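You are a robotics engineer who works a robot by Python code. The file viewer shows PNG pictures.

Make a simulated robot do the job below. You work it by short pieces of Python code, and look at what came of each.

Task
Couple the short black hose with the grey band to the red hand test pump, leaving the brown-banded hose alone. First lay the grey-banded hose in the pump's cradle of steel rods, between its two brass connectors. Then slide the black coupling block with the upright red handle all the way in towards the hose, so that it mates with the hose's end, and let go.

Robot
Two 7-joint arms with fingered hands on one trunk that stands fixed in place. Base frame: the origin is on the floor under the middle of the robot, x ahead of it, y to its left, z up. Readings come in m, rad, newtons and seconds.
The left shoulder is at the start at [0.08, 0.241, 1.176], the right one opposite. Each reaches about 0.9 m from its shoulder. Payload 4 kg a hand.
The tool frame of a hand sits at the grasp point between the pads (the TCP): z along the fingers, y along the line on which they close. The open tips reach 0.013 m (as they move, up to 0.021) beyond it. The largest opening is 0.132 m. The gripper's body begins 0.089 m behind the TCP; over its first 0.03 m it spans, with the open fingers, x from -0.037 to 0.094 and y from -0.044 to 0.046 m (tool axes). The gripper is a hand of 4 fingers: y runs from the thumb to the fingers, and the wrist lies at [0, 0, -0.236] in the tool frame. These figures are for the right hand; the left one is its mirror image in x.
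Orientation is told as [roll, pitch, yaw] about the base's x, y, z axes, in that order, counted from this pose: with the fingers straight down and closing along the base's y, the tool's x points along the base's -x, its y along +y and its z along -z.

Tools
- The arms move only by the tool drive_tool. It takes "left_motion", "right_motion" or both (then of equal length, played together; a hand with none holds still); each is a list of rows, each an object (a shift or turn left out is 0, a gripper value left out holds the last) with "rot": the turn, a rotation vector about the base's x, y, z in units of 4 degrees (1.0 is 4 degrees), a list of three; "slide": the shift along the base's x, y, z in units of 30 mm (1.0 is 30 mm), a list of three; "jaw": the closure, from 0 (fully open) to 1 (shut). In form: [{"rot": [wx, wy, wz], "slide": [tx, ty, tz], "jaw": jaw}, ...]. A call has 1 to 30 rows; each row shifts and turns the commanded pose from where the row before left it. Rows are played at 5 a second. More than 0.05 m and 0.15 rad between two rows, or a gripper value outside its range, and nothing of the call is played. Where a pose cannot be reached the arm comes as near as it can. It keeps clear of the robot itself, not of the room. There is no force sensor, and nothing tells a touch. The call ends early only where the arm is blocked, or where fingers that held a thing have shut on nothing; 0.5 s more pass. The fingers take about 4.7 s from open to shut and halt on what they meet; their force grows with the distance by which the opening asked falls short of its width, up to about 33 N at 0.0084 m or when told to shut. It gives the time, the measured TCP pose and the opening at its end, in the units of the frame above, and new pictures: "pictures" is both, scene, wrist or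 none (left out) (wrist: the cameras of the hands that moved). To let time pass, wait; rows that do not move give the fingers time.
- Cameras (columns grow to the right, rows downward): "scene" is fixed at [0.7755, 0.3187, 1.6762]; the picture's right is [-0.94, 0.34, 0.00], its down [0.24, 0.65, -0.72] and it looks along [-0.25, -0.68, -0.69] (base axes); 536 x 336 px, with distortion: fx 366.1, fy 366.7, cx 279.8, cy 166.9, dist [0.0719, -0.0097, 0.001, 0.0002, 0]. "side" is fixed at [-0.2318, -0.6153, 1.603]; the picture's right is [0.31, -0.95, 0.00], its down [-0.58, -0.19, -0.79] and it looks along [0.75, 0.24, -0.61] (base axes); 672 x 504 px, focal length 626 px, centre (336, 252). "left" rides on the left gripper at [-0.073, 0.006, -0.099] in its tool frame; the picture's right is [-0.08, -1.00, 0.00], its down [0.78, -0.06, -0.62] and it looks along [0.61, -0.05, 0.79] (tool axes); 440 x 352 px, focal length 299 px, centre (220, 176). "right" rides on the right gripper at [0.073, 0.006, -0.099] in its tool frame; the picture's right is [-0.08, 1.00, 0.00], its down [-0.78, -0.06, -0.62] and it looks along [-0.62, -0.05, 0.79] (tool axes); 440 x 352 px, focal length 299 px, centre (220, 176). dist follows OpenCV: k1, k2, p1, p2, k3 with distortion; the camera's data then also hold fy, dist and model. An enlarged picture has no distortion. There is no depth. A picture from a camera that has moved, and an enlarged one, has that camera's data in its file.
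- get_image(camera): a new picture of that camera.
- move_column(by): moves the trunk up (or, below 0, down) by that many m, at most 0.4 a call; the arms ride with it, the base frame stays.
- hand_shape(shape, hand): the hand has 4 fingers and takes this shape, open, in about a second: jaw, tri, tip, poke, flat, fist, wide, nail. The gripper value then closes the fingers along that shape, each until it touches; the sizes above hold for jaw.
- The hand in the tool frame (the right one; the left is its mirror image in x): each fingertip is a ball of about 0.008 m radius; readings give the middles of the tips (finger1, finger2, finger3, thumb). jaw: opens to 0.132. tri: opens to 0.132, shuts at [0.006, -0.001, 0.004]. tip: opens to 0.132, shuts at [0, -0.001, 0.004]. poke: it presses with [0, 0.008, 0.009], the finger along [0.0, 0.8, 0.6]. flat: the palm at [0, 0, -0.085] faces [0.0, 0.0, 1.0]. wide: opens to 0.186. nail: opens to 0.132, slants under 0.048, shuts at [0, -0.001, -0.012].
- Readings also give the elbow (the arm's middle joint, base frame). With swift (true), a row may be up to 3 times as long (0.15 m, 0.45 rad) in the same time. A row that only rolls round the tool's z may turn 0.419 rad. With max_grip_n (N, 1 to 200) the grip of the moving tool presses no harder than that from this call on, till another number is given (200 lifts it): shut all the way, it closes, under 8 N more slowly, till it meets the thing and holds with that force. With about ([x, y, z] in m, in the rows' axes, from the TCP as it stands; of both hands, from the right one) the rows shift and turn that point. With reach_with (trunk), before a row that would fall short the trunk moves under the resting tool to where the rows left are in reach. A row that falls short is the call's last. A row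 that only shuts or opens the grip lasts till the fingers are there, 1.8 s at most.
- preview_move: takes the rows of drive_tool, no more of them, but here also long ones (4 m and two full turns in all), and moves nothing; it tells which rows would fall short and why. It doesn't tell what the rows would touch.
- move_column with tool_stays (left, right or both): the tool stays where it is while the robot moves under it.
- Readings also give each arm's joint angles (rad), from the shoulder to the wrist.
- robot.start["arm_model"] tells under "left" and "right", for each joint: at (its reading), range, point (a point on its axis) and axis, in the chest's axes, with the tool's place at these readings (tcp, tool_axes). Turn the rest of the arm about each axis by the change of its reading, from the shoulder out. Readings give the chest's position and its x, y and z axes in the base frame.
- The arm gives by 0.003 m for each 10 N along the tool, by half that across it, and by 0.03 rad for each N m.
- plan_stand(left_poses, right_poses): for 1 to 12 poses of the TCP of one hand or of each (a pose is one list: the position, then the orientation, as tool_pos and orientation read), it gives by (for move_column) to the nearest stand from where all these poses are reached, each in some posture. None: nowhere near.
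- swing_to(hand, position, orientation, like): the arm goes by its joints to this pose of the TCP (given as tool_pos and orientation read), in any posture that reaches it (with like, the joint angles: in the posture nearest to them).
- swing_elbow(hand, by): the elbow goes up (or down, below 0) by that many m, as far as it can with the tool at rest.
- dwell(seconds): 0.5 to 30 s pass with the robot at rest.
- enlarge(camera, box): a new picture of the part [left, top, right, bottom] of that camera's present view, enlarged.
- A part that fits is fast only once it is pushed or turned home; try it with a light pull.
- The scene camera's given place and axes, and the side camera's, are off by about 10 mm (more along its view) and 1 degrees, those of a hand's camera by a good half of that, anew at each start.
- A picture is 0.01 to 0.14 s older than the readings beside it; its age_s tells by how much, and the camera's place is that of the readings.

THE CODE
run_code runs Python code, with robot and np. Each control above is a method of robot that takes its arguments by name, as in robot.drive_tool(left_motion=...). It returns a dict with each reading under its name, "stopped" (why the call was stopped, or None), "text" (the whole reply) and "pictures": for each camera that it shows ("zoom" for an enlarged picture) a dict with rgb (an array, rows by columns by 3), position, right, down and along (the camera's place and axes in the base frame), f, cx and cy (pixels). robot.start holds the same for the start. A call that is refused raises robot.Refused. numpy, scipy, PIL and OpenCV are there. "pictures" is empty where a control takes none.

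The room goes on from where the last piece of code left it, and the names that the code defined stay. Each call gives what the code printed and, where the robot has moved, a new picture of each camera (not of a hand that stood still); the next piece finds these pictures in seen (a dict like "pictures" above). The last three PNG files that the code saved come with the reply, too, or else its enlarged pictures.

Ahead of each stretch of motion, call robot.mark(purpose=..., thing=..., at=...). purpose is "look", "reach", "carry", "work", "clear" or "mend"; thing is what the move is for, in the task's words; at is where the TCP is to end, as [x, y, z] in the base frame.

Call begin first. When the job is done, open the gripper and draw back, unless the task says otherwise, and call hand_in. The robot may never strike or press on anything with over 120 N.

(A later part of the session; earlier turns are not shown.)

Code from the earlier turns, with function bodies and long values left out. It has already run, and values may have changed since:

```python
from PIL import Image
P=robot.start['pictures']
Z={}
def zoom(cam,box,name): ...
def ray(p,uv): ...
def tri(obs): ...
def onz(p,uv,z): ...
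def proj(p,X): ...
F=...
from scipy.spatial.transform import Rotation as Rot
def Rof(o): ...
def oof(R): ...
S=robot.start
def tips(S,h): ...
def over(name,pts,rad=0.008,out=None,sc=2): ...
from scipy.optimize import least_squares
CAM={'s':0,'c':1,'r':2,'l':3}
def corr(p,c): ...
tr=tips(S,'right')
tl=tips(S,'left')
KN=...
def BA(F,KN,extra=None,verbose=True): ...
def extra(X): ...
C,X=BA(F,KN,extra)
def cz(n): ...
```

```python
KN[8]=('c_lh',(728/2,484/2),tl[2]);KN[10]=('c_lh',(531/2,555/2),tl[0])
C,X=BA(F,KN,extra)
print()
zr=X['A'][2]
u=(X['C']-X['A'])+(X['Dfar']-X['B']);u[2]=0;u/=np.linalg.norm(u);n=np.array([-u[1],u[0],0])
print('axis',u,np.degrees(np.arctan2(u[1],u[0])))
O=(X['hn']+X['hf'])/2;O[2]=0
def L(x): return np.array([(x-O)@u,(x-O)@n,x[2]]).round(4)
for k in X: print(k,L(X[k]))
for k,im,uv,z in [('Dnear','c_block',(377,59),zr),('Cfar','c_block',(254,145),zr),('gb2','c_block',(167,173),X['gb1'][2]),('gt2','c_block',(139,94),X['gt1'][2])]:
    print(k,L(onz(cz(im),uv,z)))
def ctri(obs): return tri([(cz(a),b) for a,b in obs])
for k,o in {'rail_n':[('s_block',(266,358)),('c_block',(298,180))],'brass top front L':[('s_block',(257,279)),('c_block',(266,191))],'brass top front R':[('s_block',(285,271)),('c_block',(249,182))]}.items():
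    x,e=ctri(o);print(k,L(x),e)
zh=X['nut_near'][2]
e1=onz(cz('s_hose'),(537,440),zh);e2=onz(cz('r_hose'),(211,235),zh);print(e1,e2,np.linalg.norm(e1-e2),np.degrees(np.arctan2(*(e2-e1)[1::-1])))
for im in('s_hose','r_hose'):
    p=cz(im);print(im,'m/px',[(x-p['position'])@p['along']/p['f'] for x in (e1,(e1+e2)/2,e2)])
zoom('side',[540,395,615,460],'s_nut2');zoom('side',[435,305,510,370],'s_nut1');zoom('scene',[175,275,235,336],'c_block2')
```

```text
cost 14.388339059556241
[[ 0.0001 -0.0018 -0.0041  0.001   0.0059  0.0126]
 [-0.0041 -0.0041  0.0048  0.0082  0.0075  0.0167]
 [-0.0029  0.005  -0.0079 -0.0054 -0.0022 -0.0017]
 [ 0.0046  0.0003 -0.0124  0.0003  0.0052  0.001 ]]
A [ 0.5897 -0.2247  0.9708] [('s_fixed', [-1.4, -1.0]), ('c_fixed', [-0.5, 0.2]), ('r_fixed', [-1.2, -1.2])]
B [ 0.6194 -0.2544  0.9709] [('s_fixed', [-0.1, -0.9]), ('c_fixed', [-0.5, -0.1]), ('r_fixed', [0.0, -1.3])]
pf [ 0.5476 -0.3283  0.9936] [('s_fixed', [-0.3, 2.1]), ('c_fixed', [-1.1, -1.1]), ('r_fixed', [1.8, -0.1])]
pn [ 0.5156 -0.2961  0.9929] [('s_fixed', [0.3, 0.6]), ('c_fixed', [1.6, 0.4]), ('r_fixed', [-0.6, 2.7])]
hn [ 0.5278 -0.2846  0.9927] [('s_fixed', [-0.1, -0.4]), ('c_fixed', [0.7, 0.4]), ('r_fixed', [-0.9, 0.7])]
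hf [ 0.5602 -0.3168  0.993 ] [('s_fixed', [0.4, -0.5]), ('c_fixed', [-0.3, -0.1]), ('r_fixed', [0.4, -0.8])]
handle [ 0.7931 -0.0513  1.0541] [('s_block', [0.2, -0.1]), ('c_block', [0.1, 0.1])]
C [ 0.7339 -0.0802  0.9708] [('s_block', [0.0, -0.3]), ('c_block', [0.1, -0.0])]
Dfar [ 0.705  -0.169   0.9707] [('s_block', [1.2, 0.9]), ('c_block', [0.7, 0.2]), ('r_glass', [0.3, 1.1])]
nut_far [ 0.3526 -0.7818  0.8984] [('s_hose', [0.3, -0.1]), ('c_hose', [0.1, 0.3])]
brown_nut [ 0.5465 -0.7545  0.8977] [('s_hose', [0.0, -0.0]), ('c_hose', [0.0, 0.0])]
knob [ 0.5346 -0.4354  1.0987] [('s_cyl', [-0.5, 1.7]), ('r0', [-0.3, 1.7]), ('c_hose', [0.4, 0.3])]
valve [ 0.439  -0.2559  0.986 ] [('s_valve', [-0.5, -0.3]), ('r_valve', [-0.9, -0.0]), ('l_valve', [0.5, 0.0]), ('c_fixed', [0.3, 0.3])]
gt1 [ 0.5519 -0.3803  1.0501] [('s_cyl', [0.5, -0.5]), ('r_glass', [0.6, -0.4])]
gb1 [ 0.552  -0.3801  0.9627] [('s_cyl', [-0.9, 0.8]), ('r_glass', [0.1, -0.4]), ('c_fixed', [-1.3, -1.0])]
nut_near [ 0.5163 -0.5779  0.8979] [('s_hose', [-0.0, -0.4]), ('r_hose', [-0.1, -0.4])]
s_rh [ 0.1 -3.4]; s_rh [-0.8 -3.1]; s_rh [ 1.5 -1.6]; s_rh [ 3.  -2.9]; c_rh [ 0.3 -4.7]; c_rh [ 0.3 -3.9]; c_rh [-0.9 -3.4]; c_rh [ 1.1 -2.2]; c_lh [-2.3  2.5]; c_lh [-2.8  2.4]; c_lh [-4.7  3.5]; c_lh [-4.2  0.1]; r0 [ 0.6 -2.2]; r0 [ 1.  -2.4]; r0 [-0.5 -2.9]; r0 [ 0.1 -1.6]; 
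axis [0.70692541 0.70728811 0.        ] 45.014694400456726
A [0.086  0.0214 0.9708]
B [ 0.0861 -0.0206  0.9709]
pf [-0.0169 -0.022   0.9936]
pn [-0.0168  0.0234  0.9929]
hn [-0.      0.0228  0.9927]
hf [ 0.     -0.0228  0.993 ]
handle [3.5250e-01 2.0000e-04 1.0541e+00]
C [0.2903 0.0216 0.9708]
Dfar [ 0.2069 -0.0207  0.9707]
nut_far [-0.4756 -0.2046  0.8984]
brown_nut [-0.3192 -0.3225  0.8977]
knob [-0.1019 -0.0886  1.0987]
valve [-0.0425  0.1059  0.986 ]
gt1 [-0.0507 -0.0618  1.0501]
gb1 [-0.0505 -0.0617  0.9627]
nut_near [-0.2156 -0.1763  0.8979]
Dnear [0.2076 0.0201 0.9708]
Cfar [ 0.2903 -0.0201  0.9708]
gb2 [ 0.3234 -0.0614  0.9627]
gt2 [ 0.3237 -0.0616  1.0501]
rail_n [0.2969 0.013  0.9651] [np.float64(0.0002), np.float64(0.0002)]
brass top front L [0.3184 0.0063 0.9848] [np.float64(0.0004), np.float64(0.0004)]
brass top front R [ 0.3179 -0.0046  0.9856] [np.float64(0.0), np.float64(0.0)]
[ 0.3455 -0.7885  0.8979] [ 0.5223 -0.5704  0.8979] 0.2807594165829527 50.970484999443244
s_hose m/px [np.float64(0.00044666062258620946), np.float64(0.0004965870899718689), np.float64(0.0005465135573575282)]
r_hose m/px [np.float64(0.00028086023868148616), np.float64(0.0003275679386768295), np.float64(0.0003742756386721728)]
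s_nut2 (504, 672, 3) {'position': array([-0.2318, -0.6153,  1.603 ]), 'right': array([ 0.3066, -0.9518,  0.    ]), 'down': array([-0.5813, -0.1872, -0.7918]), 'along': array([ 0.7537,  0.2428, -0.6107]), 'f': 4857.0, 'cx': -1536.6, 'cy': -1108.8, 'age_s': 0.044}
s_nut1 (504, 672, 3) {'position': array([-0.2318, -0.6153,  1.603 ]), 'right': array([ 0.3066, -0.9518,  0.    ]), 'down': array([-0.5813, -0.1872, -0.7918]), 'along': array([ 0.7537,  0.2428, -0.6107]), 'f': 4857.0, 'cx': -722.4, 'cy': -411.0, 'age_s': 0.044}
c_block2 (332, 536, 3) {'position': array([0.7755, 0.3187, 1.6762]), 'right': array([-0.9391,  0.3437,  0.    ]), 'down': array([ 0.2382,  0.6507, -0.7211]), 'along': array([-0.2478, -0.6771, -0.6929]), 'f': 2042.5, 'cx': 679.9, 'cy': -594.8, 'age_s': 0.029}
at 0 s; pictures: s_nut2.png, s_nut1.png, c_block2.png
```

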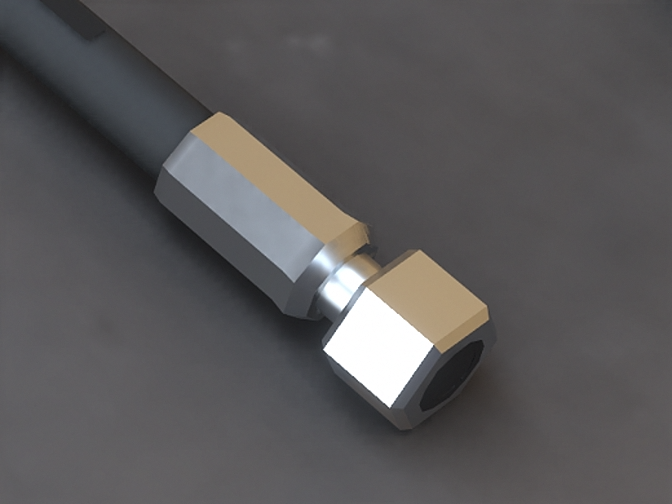

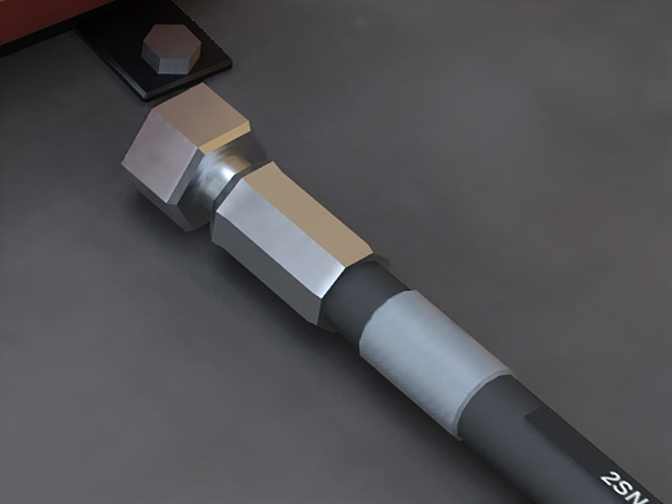

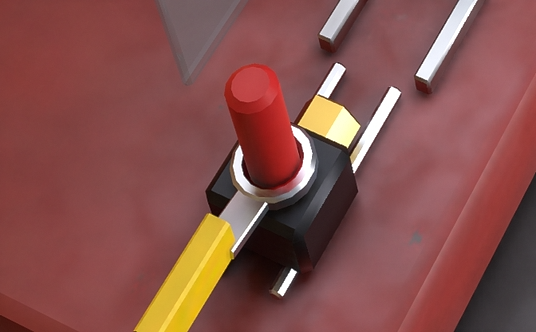

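```python
zoom('side',[400,0,672,160],'s_box');zoom('scene',[100,0,260,100],'c_box')
for nm,im,pts in [('nut2 ridge','s_nut2',[(367,287),(434,345)]),('nut1 ridge','s_nut1',[(154,110),(198,148)])]:
    print(nm,[onz(cz(im),p,zh+.015) for p in pts])
print(ctri([('s_nut1',(154,110)),('r_hose',(198,234))]),ctri([('s_nut1',(198,148)),('r_hose',(158,213))]))
print(onz(cz('s_nut2'),(451,376),zh))
```

```text
s_box (504, 672, 3) {'position': array([-0.2318, -0.6153,  1.603 ]), 'right': array([ 0.3066, -0.9518,  0.    ]), 'down': array([-0.5813, -0.1872, -0.7918]), 'along': array([ 0.7537,  0.2428, -0.6107]), 'f': 1547.6, 'cx': -158.1, 'cy': 622.6, 'age_s': 0.044}
c_box (332, 536, 3) {'position': array([0.7755, 0.3187, 1.6762]), 'right': array([-0.9391,  0.3437,  0.    ]), 'down': array([ 0.2382,  0.6507, -0.7211]), 'along': array([-0.2478, -0.6771, -0.6929]), 'f': 1228.8, 'cx': 597.2, 'cy': 552.2, 'age_s': 0.029}
nut2 ridge [array([ 0.3475, -0.7709,  0.9129]), array([ 0.3385, -0.7816,  0.9129])]
nut1 ridge [array([ 0.5105, -0.57  ,  0.9129]), array([ 0.502 , -0.5804,  0.9129])]
(array([ 0.5178, -0.5697,  0.9063]), [np.float64(0.0001), np.float64(0.0001)]) (array([ 0.5085, -0.5802,  0.907 ]), [np.float64(0.0002), np.float64(0.0002)])
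[ 0.3452 -0.7879  0.8979]
at 0 s; pictures: s_box.png, c_box.png
```

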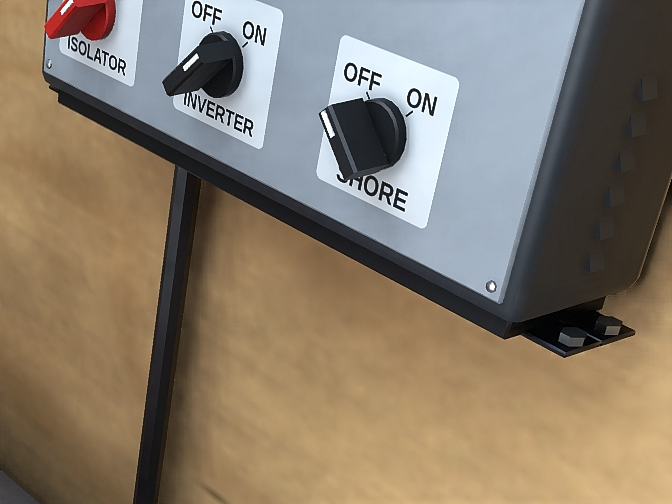

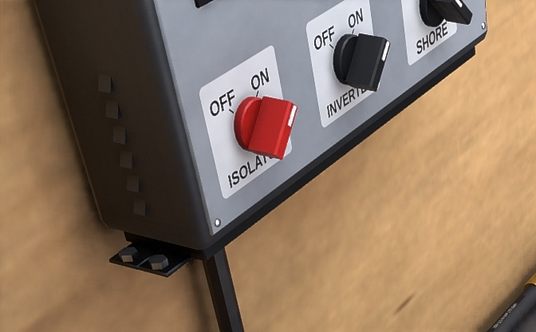

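```python
for k,o in {'screwL':[('s_box',(49,64)),('c_box',(218,222))],'screwR':[('s_box',(491,287)),('c_box',(484,26))],'inv':[('s_box',(189,62)),('c_box',(385,52))],'shore':[('s_box',(328,124)),('c_box',(459,3))]}.items():
    x,e=ctri(o);print(k,x,L(x),e)
hc=(e1+e2)/2;print('hose',hc,L(hc),L(e1),L(e2))
yh=np.arctan2(*(e2-e1)[1::-1]);yp=np.arctan2(u[1],u[0])
def W(s,t,z): return O+s*u+t*n+np.array([0,0,z])
def Rg(yaw,roll=0,pitch=0): return Rof([np.radians(roll),np.radians(pitch),yaw])
print(robot.plan_stand(right_poses=[list(hc)+[0,0,yh],list(W(.147,0,.977))+[0,0,yp],list(W(.352,0,1.035))+[0,0,yp]])['text'])
print(robot.plan_stand(left_poses=[list(W(.352,0,1.035))+[0,0,yp]])['text'])
def row(p0,Ra,p1,Rb,jaw=None):
    r={'slide':((np.array(p1)-p0)/.03).tolist(),'rot':(np.degrees(Rot.from_matrix(Rb@Ra.T).as_rotvec())/4).tolist()}
    if jaw is not None:r['jaw']=float(jaw)
    return r
def rows_wp(wps): return [row(*wps[i],*wps[i+1]) for i in range(len(wps)-1)]
pr=np.array(S['right_tool_pos']);Rr=Rof(S['right_orientation'])
w=[(pr,Rr),(hc+[0,0,.12],Rg(yh)),(hc,Rg(yh)),(hc+[0,0,.2],Rg(yh)),(W(.147,0,1.12),Rg(yp)),(W(.147,0,.977),Rg(yp)),(W(.2,0,1.12),Rg(yp)),(W(.352,0,1.1),Rg(yp)),(W(.352,0,1.035),Rg(yp))]
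r=robot.preview_move(right_motion=rows_wp(w));print(r)
```

```text
screwL [ 0.7484 -0.4476  1.2899] [ 0.0406 -0.2484  1.2899] [np.float64(0.0001), np.float64(0.0001)]
screwR [ 0.49   -0.7061  1.2894] [-0.3249 -0.2484  1.2894] [np.float64(0.0005), np.float64(0.0005)]
inv [ 0.6079 -0.5456  1.3426] [-0.128  -0.2183  1.3426] [np.float64(0.0003), np.float64(0.0003)]
shore [ 0.5328 -0.6204  1.3422] [-0.234  -0.218   1.3422] [np.float64(0.0011), np.float64(0.0011)]
hose [ 0.4339  -0.67945  0.8979 ] [-0.3457 -0.1898  0.8979] [-0.4853 -0.2044  0.8979] [-0.2061 -0.1753  0.8979]
by: None
by: None
{'stopped': None, 'text': 'right hand would fall short: row 7, 8 (row 7: the arm is stretched; short by 0.117 m and 0.0 rad; no clear posture reaches the last pose from here; with reach_with the robot looks for a place from which the rows are in reach)\nright fingertips at the last pose, as now bent (base frame): [[0.725, -0.015, 1.029], [0.741, 0.001, 1.029], [0.757, 0.017, 1.029], [0.846, -0.104, 1.03]]', 'right hand would fall short': 'row 7, 8 (row 7: the arm is stretched; short by 0.117 m and 0.0 rad; no clear posture reaches the last pose from here; with reach_with the robot looks for a place from which the rows are in reach)', 'right fingertips at the last pose, as now bent (base frame)': [[0.725, -0.015, 1.029], [0.741, 0.001, 1.029], [0.757, 0.017, 1.029], [0.846, -0.104, 1.03]], 'pictures': {}}
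at 0 s; pictures: scene, side
```

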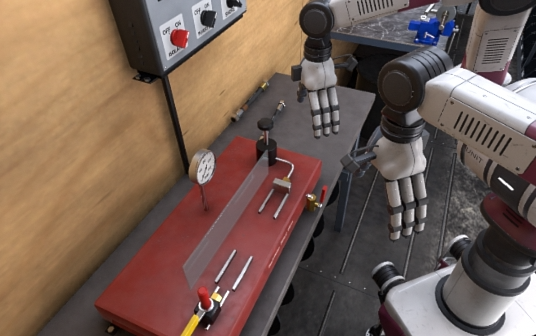

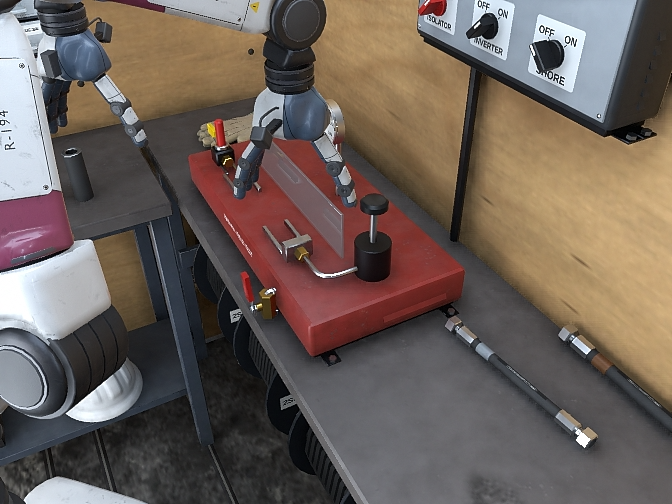

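```python
pts=[]
for a,b in zip([(122,163),(154,110),(204,83),(166,203),(198,148),(249,121)],[(218,203),(198,234),(186,261),(178,181),(158,213),(146,239)]):
    x,e=ctri([('s_nut1',a),('r_hose',b)]);pts.append(x);print(x,L(x),e)
pts=np.array(pts);print('centres',pts[0]+pts[2]-pts[1],pts[3]+pts[5]-pts[4],np.linalg.norm(pts[0]-pts[1]),np.linalg.norm(pts[2]-pts[1]))
zoom('scene',[262,92,302,122],'c_nut2')
im=Image.fromarray(Z['c_nut2']['rgb']);im.resize((im.width*2,im.height*2),Image.LANCZOS).save('c_nut2.png')
zoom('side',[300,300,400,380],'s_foot')
zoom('side',[470,335,580,425],'s_mid')
```

```text
[ 0.5117 -0.5648  0.8949] [-0.2096 -0.1638  0.8949] [np.float64(0.0004), np.float64(0.0004)]
[ 0.5178 -0.5697  0.9063] [-0.2088 -0.1716  0.9063] [np.float64(0.0001), np.float64(0.0001)]
[ 0.5278 -0.5783  0.9071] [-0.2078 -0.1848  0.9071] [np.float64(0.0001), np.float64(0.0001)]
[ 0.502  -0.5754  0.8956] [-0.224  -0.1645  0.8956] [np.float64(0.0003), np.float64(0.0003)]
[ 0.5085 -0.5802  0.907 ] [-0.2228 -0.1724  0.907 ] [np.float64(0.0002), np.float64(0.0002)]
[ 0.5179 -0.5888  0.9079] [-0.2222 -0.1852  0.9079] [np.float64(0.0003), np.float64(0.0003)]
centres [ 0.5217 -0.5734  0.8957] [ 0.5114 -0.584   0.8965] 0.013826785598974163 0.013213629327327187
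c_nut2 (332, 536, 3) {'position': array([0.7755, 0.3187, 1.6762]), 'right': array([-0.9391,  0.3437,  0.    ]), 'down': array([ 0.2382,  0.6507, -0.7211]), 'along': array([-0.2478, -0.6771, -0.6929]), 'f': 4068.4, 'cx': 243.3, 'cy': 829.4, 'age_s': 0.029}
s_foot (504, 672, 3) {'position': array([-0.2318, -0.6153,  1.603 ]), 'right': array([ 0.3066, -0.9518,  0.    ]), 'down': array([-0.5813, -0.1872, -0.7918]), 'along': array([ 0.7537,  0.2428, -0.6107]), 'f': 3946.3, 'cx': 247.8, 'cy': -302.4, 'age_s': 0.044}
s_mid (504, 672, 3) {'position': array([-0.2318, -0.6153,  1.603 ]), 'right': array([ 0.3066, -0.9518,  0.    ]), 'down': array([-0.5813, -0.1872, -0.7918]), 'along': array([ 0.7537,  0.2428, -0.6107]), 'f': 3507.8, 'cx': -722.4, 'cy': -464.8, 'age_s': 0.044}
at 0 s; pictures: c_nut2.png, s_foot.png, s_mid.png
```

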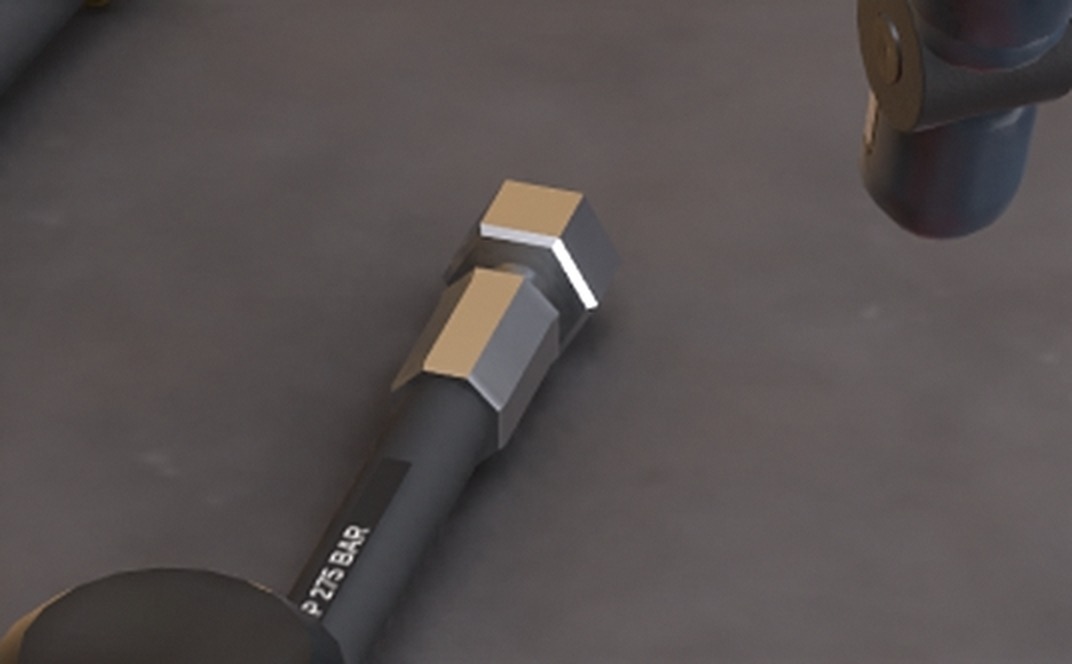

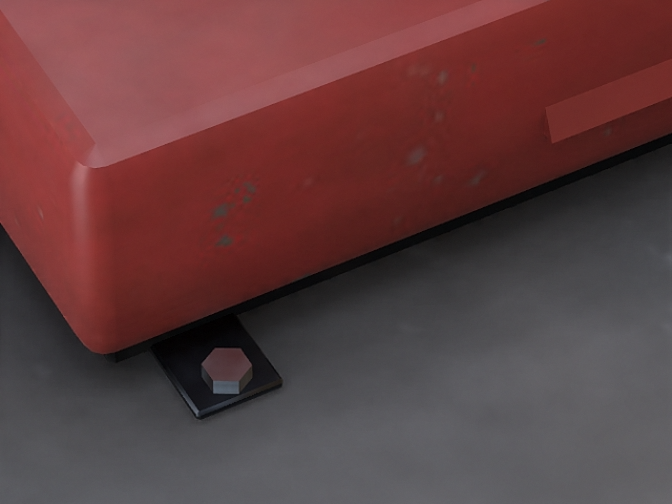

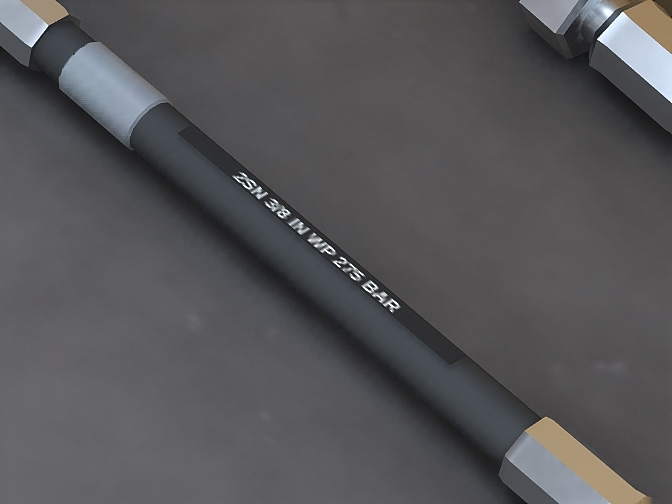

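```python
for k in('nut_near','nut_far'):F.pop(k,None)
for i,(a,b) in enumerate(zip([(122,163),(154,110),(204,83),(166,203),(198,148),(249,121)],[(218,203),(198,234),(186,261),(178,181),(158,213),(146,239)])): F['n1_%d'%i]=[('s_nut1',a),('r_hose',b)]
for i,(a,b) in enumerate(zip([(487,306),(434,345),(367,287),(417,249),(324,348)],[(507,180),(582,193),(557,237),(481,223),(598,303)])): F['n2_%d'%i]=[('s_nut2',a),('c_nut2',(b[0]/2,b[1]/2))]
def extra(X):
    return [(X['A'][2]-X[k][2])/.0007 for k in('B','C','Dfar')]+[(np.mean([X['n1_%d'%i][2] for i in(1,2,4,5)])-np.mean([X['n2_%d'%i][2] for i in range(4)]))/.0005]+list((X['gt1']-X['gb1'])[:2]/.001)
C,X=BA(F,KN,extra,verbose=False);print(C.round(4))
def update():
    global u,n,O,yp,N1,N2,hc,yh,uh,nh
    u=(X['C']-X['A'])+(X['Dfar']-X['B']);u[2]=0;u/=np.linalg.norm(u);n=np.array([-u[1],u[0],0]);yp=np.arctan2(u[1],u[0])
    O=(X['hn']+X['hf'])/2;O[2]=0
    N1=np.mean([X['n1_%d'%i] for i in(1,2,4,5)],0)-[0,0,.0118];N2=np.mean([X['n2_%d'%i] for i in range(4)],0)-[0,0,.0118]
    hc=(N1+N2)/2;uh=(N1-N2);uh[2]=0;uh/=np.linalg.norm(uh);nh=np.array([-uh[1],uh[0],0]);yh=np.arctan2(uh[1],uh[0])
    print('O',O,np.degrees(yp),'hose',N1,N2,hc,np.degrees(yh),np.linalg.norm(N1-N2),'rod z',X['A'][2])
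update()
for k in X:
    if k[0]=='n':print(k,L(X[k]))
for roll in (0,-10,-15,-20):
    print(roll,Rg(yh,roll)[:,2]@nh)
    w=[(pr,Rr),(hc-.1*Rg(yh,roll)[:,2],Rg(yh,roll)),(hc,Rg(yh,roll)),(W(-.33,-.12,1.0),Rg(yh,roll)),(W(-.2,0.03,1.06),Rg(yh,roll)),(W(.147,0.02,1.06),Rg(yp,roll)),(W(.147,0,.975),Rg(yp,roll))]
    r=robot.preview_move(right_motion=rows_wp(w));print(r['text'])
for j in (0.3,.5,.6,.7,.8,.87,1):
    r=robot.preview_move(right_motion=[{'jaw':j}]);print(j,r['text'])
```

```text
[[ 0.0004 -0.0017 -0.004   0.0011  0.0054  0.0128]
 [-0.0049 -0.0029  0.0051  0.0097  0.0085  0.0157]
 [-0.003   0.0048 -0.008  -0.0059 -0.0016 -0.0025]
 [ 0.0049  0.0004 -0.0121  0.0002  0.0053  0.0012]]
O [ 0.54378461 -0.30069049  0.        ] 45.037084138624245 hose [ 0.51808176 -0.57908852  0.89536698] [ 0.35314405 -0.78161581  0.89538919] [ 0.4356129  -0.68035216  0.89537808] 50.840714862814885 0.26119294478633015 rod z 0.9710825853613075
n1_0 [-0.2094 -0.1639  0.8949]
n1_1 [-0.2085 -0.1716  0.9064]
n1_2 [-0.2076 -0.1848  0.9072]
n1_3 [-0.2238 -0.1646  0.8956]
n1_4 [-0.2225 -0.1724  0.9071]
n1_5 [-0.222  -0.1853  0.908 ]
n2_0 [-0.4813 -0.2125  0.9072]
n2_1 [-0.4827 -0.199   0.9071]
n2_2 [-0.4688 -0.1976  0.9071]
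n2_3 [-0.4671 -0.2108  0.9074]
n2_4 [-0.4695 -0.1904  0.8955]
0 0.0
right hand would fall short: row 4 (row 4: joint 1, 7 at its end (1 is at the shoulder); short by 0.166 m and 0.017 rad; another posture of the arm reaches the last pose; with reach_with the robot looks for a place from which the rows are in reach)
right fingertips at the last pose, as now bent (base frame): [[0.58, -0.16, 0.969], [0.596, -0.144, 0.969], [0.612, -0.128, 0.969], [0.701, -0.249, 0.97]]
-10 -0.17364817766693033
right hand would fall short: row 3, 4, 5 (row 3: joint 1, 7 at its end (1 is at the shoulder); short by 0.023 m and 0.017 rad; another posture of the arm reaches the last pose; with reach_with the robot looks for a place from which the rows are in reach)
right fingertips at the last pose, as now bent (base frame): [[0.581, -0.162, 0.956], [0.597, -0.145, 0.956], [0.613, -0.129, 0.956], [0.701, -0.249, 0.983]]
-15 -0.25881904510252074
right hand would fall short: row 1, 3, 4, 5 (row 1: joint 1, 7 at its end (1 is at the shoulder); short by 0.02 m and 0.052 rad; another posture of the arm reaches the last pose; with reach_with the robot looks for a place from which the rows are in reach)
right fingertips at the last pose, as now bent (base frame): [[0.582, -0.163, 0.95], [0.599, -0.146, 0.95], [0.615, -0.13, 0.95], [0.7, -0.248, 0.989]]
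-20 -0.3420201433256687
right hand would fall short: row 1, 3, 4, 5 (row 1: joint 1, 7 at its end (1 is at the shoulder); short by 0.042 m and 0.122 rad; another posture of the arm reaches the last pose; with reach_with the robot looks for a place from which the rows are in reach)
right fingertips at the last pose, as now bent (base frame): [[0.584, -0.164, 0.944], [0.6, -0.148, 0.944], [0.616, -0.132, 0.944], [0.699, -0.247, 0.996]]
0.3 every row is in reach
right fingertips at the last pose, as now bent (base frame): [[0.418, -0.275, 1.151], [0.441, -0.275, 1.151], [0.464, -0.275, 1.151], [0.441, -0.424, 1.152]]
0.5 every row is in reach
right fingertips at the last pose, as now bent (base frame): [[0.418, -0.275, 1.151], [0.441, -0.275, 1.151], [0.464, -0.275, 1.151], [0.441, -0.424, 1.152]]
0.6 every row is in reach
right fingertips at the last pose, as now bent (base frame): [[0.418, -0.275, 1.151], [0.441, -0.275, 1.151], [0.464, -0.275, 1.151], [0.441, -0.424, 1.152]]
0.7 every row is in reach
right fingertips at the last pose, as now bent (base frame): [[0.418, -0.275, 1.151], [0.441, -0.275, 1.151], [0.464, -0.275, 1.151], [0.441, -0.424, 1.152]]
0.8 every row is in reach
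right fingertips at the last pose, as now bent (base frame): [[0.418, -0.275, 1.151], [0.441, -0.275, 1.151], [0.464, -0.275, 1.151], [0.441, -0.424, 1.152]]
0.87 every row is in reach
right fingertips at the last pose, as now bent (base frame): [[0.418, -0.275, 1.151], [0.441, -0.275, 1.151], [0.464, -0.275, 1.151], [0.441, -0.424, 1.152]]
1 every row is in reach
right fingertips at the last pose, as now bent (base frame): [[0.418, -0.275, 1.151], [0.441, -0.275, 1.151], [0.464, -0.275, 1.151], [0.441, -0.424, 1.152]]
at 0 s; pictures: scene, side
```

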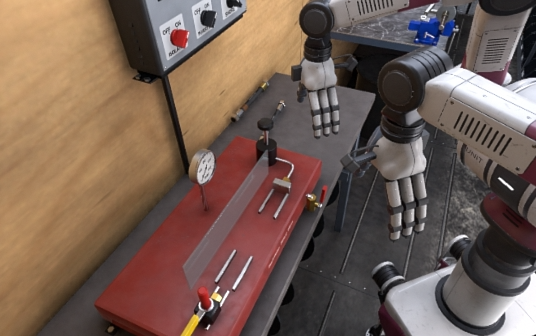

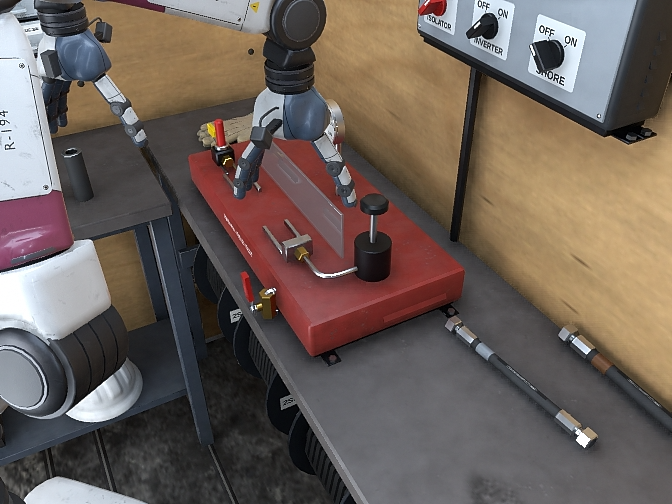

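```python
AM=robot.start['arm_model']
def fk(h,q,St=S):
    m=AM[h];T=np.eye(4);pts=[]
    for i in range(7):
        a=np.array(m['axis'][i]);a=a/np.linalg.norm(a);p=np.array(m['point'][i])
        pts.append((T@np.r_[p,1])[:3])
        Ri=Rot.from_rotvec(a*(q[i]-m['at'][i])).as_matrix();Ti=np.eye(4);Ti[:3,:3]=Ri;Ti[:3,3]=p-Ri@p;T=T@Ti
    Rc=np.array(St['chest axes']).T;pc=np.array(St['chest position'])
    return pc+Rc@(T@np.r_[m['tcp'],1])[:3],Rc@T[:3,:3]@np.array(m['tool_axes']).T,[pc+Rc@p for p in pts]
print(fk('right',S['right_joint angles']))
def ik(h,p,R,q0,St=S,wq=.003):
    rg=np.array(AM[h]['range'])
    def res(q):
        a,b,_=fk(h,q,St);return np.r_[a-p,.3*Rot.from_matrix(b@R.T).as_rotvec(),wq*(q-q0)]
    s=least_squares(res,np.clip(q0,rg[:,0]+1e-3,rg[:,1]-1e-3),bounds=(rg[:,0],rg[:,1]))
    return s.x,np.linalg.norm(s.fun[:6])
def track(h,w,q,St=S):
    q=np.array(q)
    for i in range(len(w)-1):
        for a in np.linspace(0,1,7)[1:]:
            p=w[i][0]*(1-a)+w[i+1][0]*a;R=Rot.from_rotvec(a*Rot.from_matrix(w[i+1][1]@w[i][1].T).as_rotvec()).as_matrix()@w[i][1]
            q,e=ik(h,p,R,q,St)
        pts=fk(h,q,St)[2];print(i+1,q.round(2),round(e,4),'elbow',L(pts[3]),'wrist',L(pts[5]))
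    return q
pi=np.pi
for roll in (0,10,15):
    A_=Rg(yh-pi,roll);B_=Rg(yp-pi,roll)
    print(roll,A_[:,2]@nh)
    w=[(pr,Rr),(W(-.28,-.03,1.09),Rg(-1.4,roll/2)),(hc-.07*A_[:,2],A_),(hc,A_),(W(-.35,-.13,1.0),A_),(W(-.25,0.03,1.05),A_),(W(.147,0.02,1.05),B_),(W(.147,0,.975),B_)]
    r=robot.preview_move(right_motion=rows_wp(w));print(r['text'])
    track('right',w,S['right_joint angles'])
print(L(pr),L(np.array(S['left_tool_pos'])))
```

```text
(array([ 0.44014699, -0.34952458,  1.15505748]), array([[-9.99972082e-01, -5.93756141e-04, -1.26924746e-03],
       [-5.59706592e-04,  9.99999729e-01,  6.23456667e-04],
       [ 1.26887855e-03,  5.38105305e-04, -9.99972059e-01]]), [array([ 0.08006 , -0.1707  ,  1.174744]), array([ 0.08006 , -0.2417  ,  1.174744]), array([ 0.1091872 , -0.21246714,  1.26908414]), array([ 0.20266865, -0.16071527,  1.48640074]), array([ 0.28983144, -0.21930517,  1.47330016]), array([ 0.44048384, -0.34971918,  1.39140088]), array([ 0.44041482, -0.34967391,  1.33641744])])
0 0.0
right hand would fall short: row 6 (row 6: the arm would meet the robot's body; short by 0.398 m and 0.105 rad; another posture of the arm reaches the last pose; with reach_with the robot looks for a place from which the rows are in reach)
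right fingertips at the last pose, as now bent (base frame): [[0.717, -0.232, 0.969], [0.701, -0.249, 0.969], [0.684, -0.265, 0.969], [0.595, -0.143, 0.97]]
1 [ 2.66 -0.09 -1.11  1.93  0.65 -1.09 -1.52] 0.0 elbow [-0.1391  0.2264  1.4515] wrist [-0.2801 -0.03    1.3263]
2 [ 2.18  0.37 -1.12  1.28  0.9  -1.17 -0.71] 0.0 elbow [-0.1925  0.0664  1.3086] wrist [-0.3451 -0.1917  1.2017]
3 [ 2.07  0.41 -1.02  1.28  0.96 -1.06 -0.74] 0.0 elbow [-0.1956  0.0518  1.2719] wrist [-0.3451 -0.1917  1.1317]
4 [ 2.32  0.23 -1.18  1.58  0.88 -1.11 -0.84] 0.0 elbow [-0.1701  0.1024  1.3586] wrist [-0.3501 -0.13    1.2363]
5 [ 2.53 -0.3  -1.15  2.18  0.91 -1.08 -0.86] 0.0 elbow [-0.0694  0.2568  1.4177] wrist [-0.2501  0.03    1.2863]
6 [ 2.44 -0.4  -0.42  1.27  0.62 -1.22  0.52] 0.0 elbow [-0.0199  0.2769  1.373 ] wrist [0.1469 0.0201 1.2863]
7 [ 2.3  -0.37 -0.42  1.25  0.63 -1.09  0.49] 0.0 elbow [-0.0073  0.2484  1.3371] wrist [0.147  0.     1.2113]
10 -0.17364817766693036
right hand would fall short: row 5, 6 (row 5: the arm would meet the robot's body; short by 0.013 m and 0.0 rad; another posture of the arm reaches the last pose; with reach_with the robot looks for a place from which the rows are in reach)
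right fingertips at the last pose, as now bent (base frame): [[0.717, -0.232, 0.982], [0.7, -0.248, 0.982], [0.684, -0.265, 0.982], [0.596, -0.145, 0.957]]
1 [ 2.72 -0.06 -1.1   1.97  0.69 -1.04 -1.58] 0.0 elbow [-0.1562  0.2322  1.4627] wrist [-0.2969 -0.0181  1.3254]
2 [ 2.29  0.3  -1.09  1.56  1.03 -0.91 -0.91] 0.0 elbow [-0.1838  0.0883  1.3452] wrist [-0.3505 -0.1388  1.1971]
3 [ 2.17  0.38 -0.98  1.49  1.1  -0.81 -0.93] 0.0 elbow [-0.1937  0.064   1.304 ] wrist [-0.3493 -0.1509  1.1281]
4 [ 2.42  0.2  -1.15  1.76  1.01 -0.9  -0.99] 0.0 elbow [-0.1728  0.1225  1.3863] wrist [-0.3542 -0.0891  1.2327]
5 [ 2.64 -0.34 -1.1   2.32  1.04 -0.89 -0.97] 0.0 elbow [-0.0785  0.2868  1.4371] wrist [-0.2542  0.0709  1.2827]
6 [ 2.55 -0.4  -0.25  1.41  0.4  -0.98  0.66] 0.0 elbow [-0.0334  0.2969  1.3975] wrist [0.1469 0.0611 1.2827]
7 [ 2.4  -0.37 -0.26  1.4   0.41 -0.84  0.65] 0.0 elbow [-0.0162  0.2663  1.3625] wrist [0.147  0.0411 1.2077]
15 -0.25881904510252074
right hand would fall short: row 5, 6 (row 5: the arm would meet the robot's body; short by 0.011 m and 0.0 rad; another posture of the arm reaches the last pose; with reach_with the robot looks for a place from which the rows are in reach)
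right fingertips at the last pose, as now bent (base frame): [[0.716, -0.231, 0.988], [0.7, -0.248, 0.988], [0.683, -0.264, 0.988], [0.598, -0.146, 0.95]]
1 [ 2.75 -0.05 -1.1   1.99  0.72 -1.02 -1.61] 0.0 elbow [-0.1655  0.235   1.4681] wrist [-0.3053 -0.0122  1.3243]
2 [ 2.36  0.29 -1.06  1.67  1.11 -0.78 -1.03] 0.0 elbow [-0.1889  0.0984  1.3636] wrist [-0.3531 -0.1128  1.1913]
3 [ 2.24  0.39 -0.94  1.58  1.19 -0.69 -1.06] 0.0 elbow [-0.2017  0.0693  1.3208] wrist [-0.3513 -0.1308  1.1237]
4 [ 2.48  0.19 -1.13  1.84  1.09 -0.78 -1.09] 0.0 elbow [-0.1806  0.1324  1.4011] wrist [-0.3562 -0.0691  1.2283]
5 [ 2.7  -0.34 -1.06  2.39  1.12 -0.79 -1.04] 0.0 elbow [-0.0888  0.3011  1.4488] wrist [-0.2562  0.0909  1.2783]
6 [ 2.59 -0.4  -0.18  1.47  0.28 -0.87  0.76] 0.0 elbow [-0.0391  0.3055  1.4064] wrist [0.1469 0.0812 1.2783]
7 [ 2.44 -0.38 -0.2   1.46  0.29 -0.73  0.76] 0.0 elbow [-0.0192  0.2747  1.371 ] wrist [0.147  0.0612 1.2033]
[-0.1076  0.0385  1.1575] [0.1342 0.2519 1.1896]
at 0 s; pictures: scene, side
```

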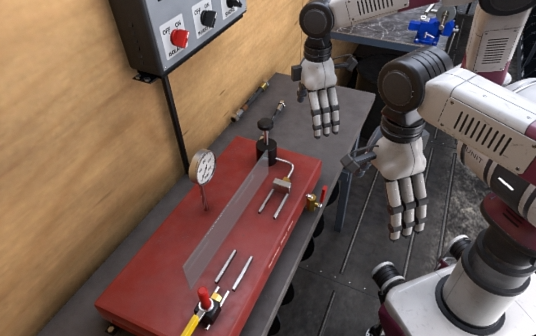

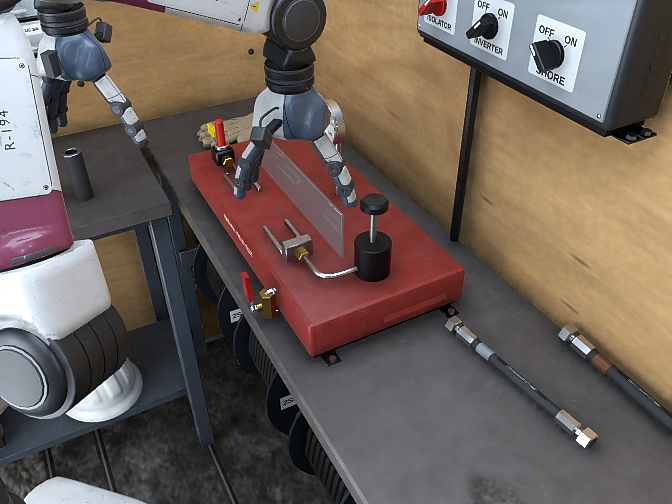

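```python
def pv(w,h='right'):
    r=robot.preview_move(**{h+'_motion':rows_wp(w)});return r['text'].split('\n')[0]
for roll in (0,8):
  A_=Rg(yh-pi,roll);B_=Rg(yp-pi,roll)
  pre=[(pr,Rr),(W(-.28,-.03,1.09),Rg(-1.4,roll/2)),(hc-.07*A_[:,2],A_),(hc,A_)]
  for t,z in((0.02,1.04),(0.0,1.03),(-.05,1.14)):
    w=pre+[(W(-.35,-.13,1.0),A_)]+[(W(s,t,z),B_) for s in (-.28,-.2,-.12,-.04,.04,.1,.147)]+[(W(.147,0,.975),B_)]
    print(roll,t,z,pv(w))
print('other yaw')
for roll in (0,-8):
  A_=Rg(yh,roll);B_=Rg(yp,roll)
  pre=[(pr,Rr),(W(-.28,-.03,1.09),Rg(.3,roll/2)),(hc-.07*A_[:,2],A_),(hc,A_)]
  for t,z in((0.02,1.04),(0.0,1.03),(-.05,1.14)):
    w=pre+[(W(-.35,-.13,1.0),A_)]+[(W(s,t,z),B_) for s in (-.28,-.2,-.12,-.04,.04,.1,.147)]+[(W(.147,0,.975),B_)]
    print(roll,t,z,pv(w))
```

```text
0 0.02 1.04 right hand would fall short: row 6 (row 6: the arm would meet the robot's body; short by 0.028 m and 0.0 rad; another posture of the arm reaches the last pose; with reach_with the robot looks for a place from which the rows are in reach)
0 0.0 1.03 right hand would fall short: row 7 (row 7: the arm would meet the robot's body; short by 0.069 m and 0.0 rad; another posture of the arm reaches the last pose; with reach_with the robot looks for a place from which the rows are in reach)
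0 -0.05 1.14 right hand would fall short: row 7 (row 7: the arm would meet the robot's body; short by 0.049 m and 0.0 rad; another posture of the arm reaches the last pose; with reach_with the robot looks for a place from which the rows are in reach)
8 0.02 1.04 right hand would fall short: row 6 (row 6: the arm would meet the robot's body; short by 0.059 m and 0.0 rad; another posture of the arm reaches the last pose; with reach_with the robot looks for a place from which the rows are in reach)
8 0.0 1.03 right hand would fall short: row 6 (row 6: the arm would meet the robot's body; short by 0.035 m and 0.0 rad; another posture of the arm reaches the last pose; with reach_with the robot looks for a place from which the rows are in reach)
8 -0.05 1.14 right hand would fall short: row 6 (row 6: the arm would meet the robot's body; short by 0.018 m and 0.0 rad; another posture of the arm reaches the last pose; with reach_with the robot looks for a place from which the rows are in reach)
other yaw
0 0.02 1.04 right hand would fall short: row 4, 5, 6 (row 4: joint 1, 7 at its end (1 is at the shoulder); short by 0.011 m and 0.0 rad; another posture of the arm reaches the last pose; with reach_with the robot looks for a place from which the rows are in reach)
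0 0.0 1.03 right hand would fall short: row 4, 5, 6 (row 4: joint 1, 7 at its end (1 is at the shoulder); short by 0.011 m and 0.0 rad; another posture of the arm reaches the last pose; with reach_with the robot looks for a place from which the rows are in reach)
0 -0.05 1.14 right hand would fall short: row 4, 5, 6 (row 4: joint 1, 7 at its end (1 is at the shoulder); short by 0.011 m and 0.0 rad; another posture of the arm reaches the last pose; with reach_with the robot looks for a place from which the rows are in reach)
-8 0.02 1.04 right hand would fall short: row 4, 5, 6 (row 4: joint 1, 7 at its end (1 is at the shoulder); short by 0.032 m and 0.0 rad; another posture of the arm reaches the last pose; with reach_with the robot looks for a place from which the rows are in reach)
-8 0.0 1.03 right hand would fall short: row 4, 5, 6 (row 4: joint 1, 7 at its end (1 is at the shoulder); short by 0.032 m and 0.0 rad; another posture of the arm reaches the last pose; with reach_with the robot looks for a place from which the rows are in reach)
-8 -0.05 1.14 right hand would fall short: row 4, 5, 6 (row 4: joint 1, 7 at its end (1 is at the shoulder); short by 0.032 m and 0.0 rad; another posture of the arm reaches the last pose; with reach_with the robot looks for a place from which the rows are in reach)
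at 0 s; pictures: scene, side
```

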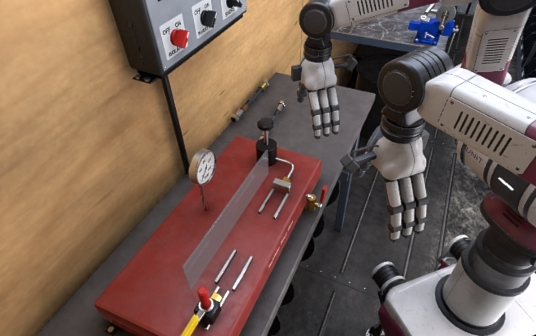

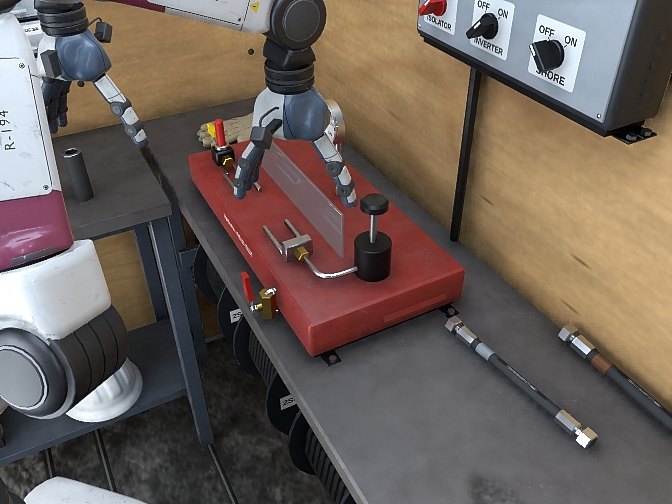

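```python
roll=8
A_=Rg(yh-pi,roll);B_=Rg(yp-pi,roll)
pre=[(pr,Rr),(W(-.28,-.03,1.09),Rg(-1.4,roll/2)),(hc-.07*A_[:,2],A_),(hc,A_)]
for t,z in((0.02,1.04),(0.0,1.03),(-.05,1.14)):
    w=pre+[(W(-.35,-.13,1.0),A_),(W(-.34,-.06,1.02),A_)]+[(W(s,t,z),B_) for s in np.linspace(-.3,.147,20)]+[(W(.147,0,.975),B_)]
    print(roll,t,z,pv(w))
def ik2(h,p,R,q0,j,val,St=S):
    rg=np.array(AM[h]['range'])
    def res(q):
        a,b,_=fk(h,q,St);return np.r_[a-p,.3*Rot.from_matrix(b@R.T).as_rotvec(),.1*(q[j]-val)]
    s=least_squares(res,np.clip(q0,rg[:,0]+1e-3,rg[:,1]-1e-3),bounds=(rg[:,0],rg[:,1]))
    return s.x,np.linalg.norm(s.fun[:6])
q0=np.array(S['right_joint angles'])
for nm,A,qs in(('thumb robot',A_,[2.29,.3,-1.09,1.56,1.03,-.91,-.91]),('thumb wall',Rg(yh,-roll),[2.29,.3,-1.09,1.56,1.03,-.91,2.2])):
  for v in(2.6,2.3,2.0,1.7,1.4,1.1):
    q,e=ik2('right',hc-.07*A[:,2],A,np.array(qs),0,v);pts=fk('right',q)[2]
    print(nm,q.round(2),round(e,4),pts[3].round(3),L(pts[3]))
```

```text
8 0.02 1.04 right hand would fall short: row 8 (row 8: the arm would meet the robot's body; short by 0.006 m and 0.0 rad; another posture of the arm reaches the last pose; with reach_with the robot looks for a place from which the rows are in reach)
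8 0.0 1.03 right hand would fall short: row 9 (row 9: the arm would meet the robot's body; short by 0.007 m and 0.0 rad; another posture of the arm reaches the last pose; with reach_with the robot looks for a place from which the rows are in reach)
8 -0.05 1.14 right hand would fall short: row 10 (row 10: the arm would meet the robot's body; short by 0.018 m and 0.0 rad; another posture of the arm reaches the last pose; with reach_with the robot looks for a place from which the rows are in reach)
thumb robot [ 2.6   0.53 -0.8   1.51  0.3  -0.71 -0.44] 0.0 [ 0.272 -0.433  1.388] [-0.2856  0.0988  1.3876]
thumb robot [ 2.3   0.32 -1.07  1.51  0.95 -0.93 -0.84] 0.0 [ 0.348 -0.376  1.345] [-0.1914  0.0853  1.3446]
thumb robot [ 2.    0.21 -1.35  1.51  1.36 -1.24 -0.99] 0.0 [ 0.396 -0.343  1.269] [-0.1347  0.0749  1.2691]
thumb robot [ 1.7   0.19 -1.63  1.51  1.68 -1.55 -1.01] 0.0 [ 0.411 -0.336  1.18 ] [-0.1183  0.0688  1.1802]
thumb robot [ 1.4   0.25 -1.91  1.51  2.02 -1.86 -0.92] 0.0 [ 0.395 -0.354  1.092] [-0.1426  0.0677  1.0916]
thumb robot [ 1.22  0.31 -2.06  1.52  2.25 -2.01 -0.81] 0.0059 [ 0.371 -0.372  1.044] [-0.1727  0.0718  1.0442]
thumb wall [ 2.6   0.53 -0.8   1.51  0.3  -0.71  2.71] 0.0 [ 0.272 -0.433  1.388] [-0.2856  0.0988  1.3876]
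thumb wall [ 2.3   0.32 -1.07  1.51  0.95 -0.93  2.3 ] 0.0 [ 0.348 -0.376  1.345] [-0.1914  0.0853  1.3446]
thumb wall [ 2.    0.21 -1.35  1.51  1.36 -1.24  2.15] 0.0 [ 0.396 -0.343  1.269] [-0.1347  0.0749  1.2691]
thumb wall [ 1.7   0.19 -1.63  1.51  1.68 -1.55  2.13] 0.0 [ 0.411 -0.336  1.18 ] [-0.1183  0.0688  1.1802]
thumb wall [ 1.4   0.25 -1.91  1.51  2.02 -1.86  2.22] 0.0 [ 0.395 -0.354  1.092] [-0.1426  0.0677  1.0917]
thumb wall [ 1.22  0.31 -2.06  1.51  2.25 -2.01  2.33] 0.0059 [ 0.371 -0.372  1.044] [-0.1727  0.0717  1.0442]
at 0 s; pictures: scene, side
```

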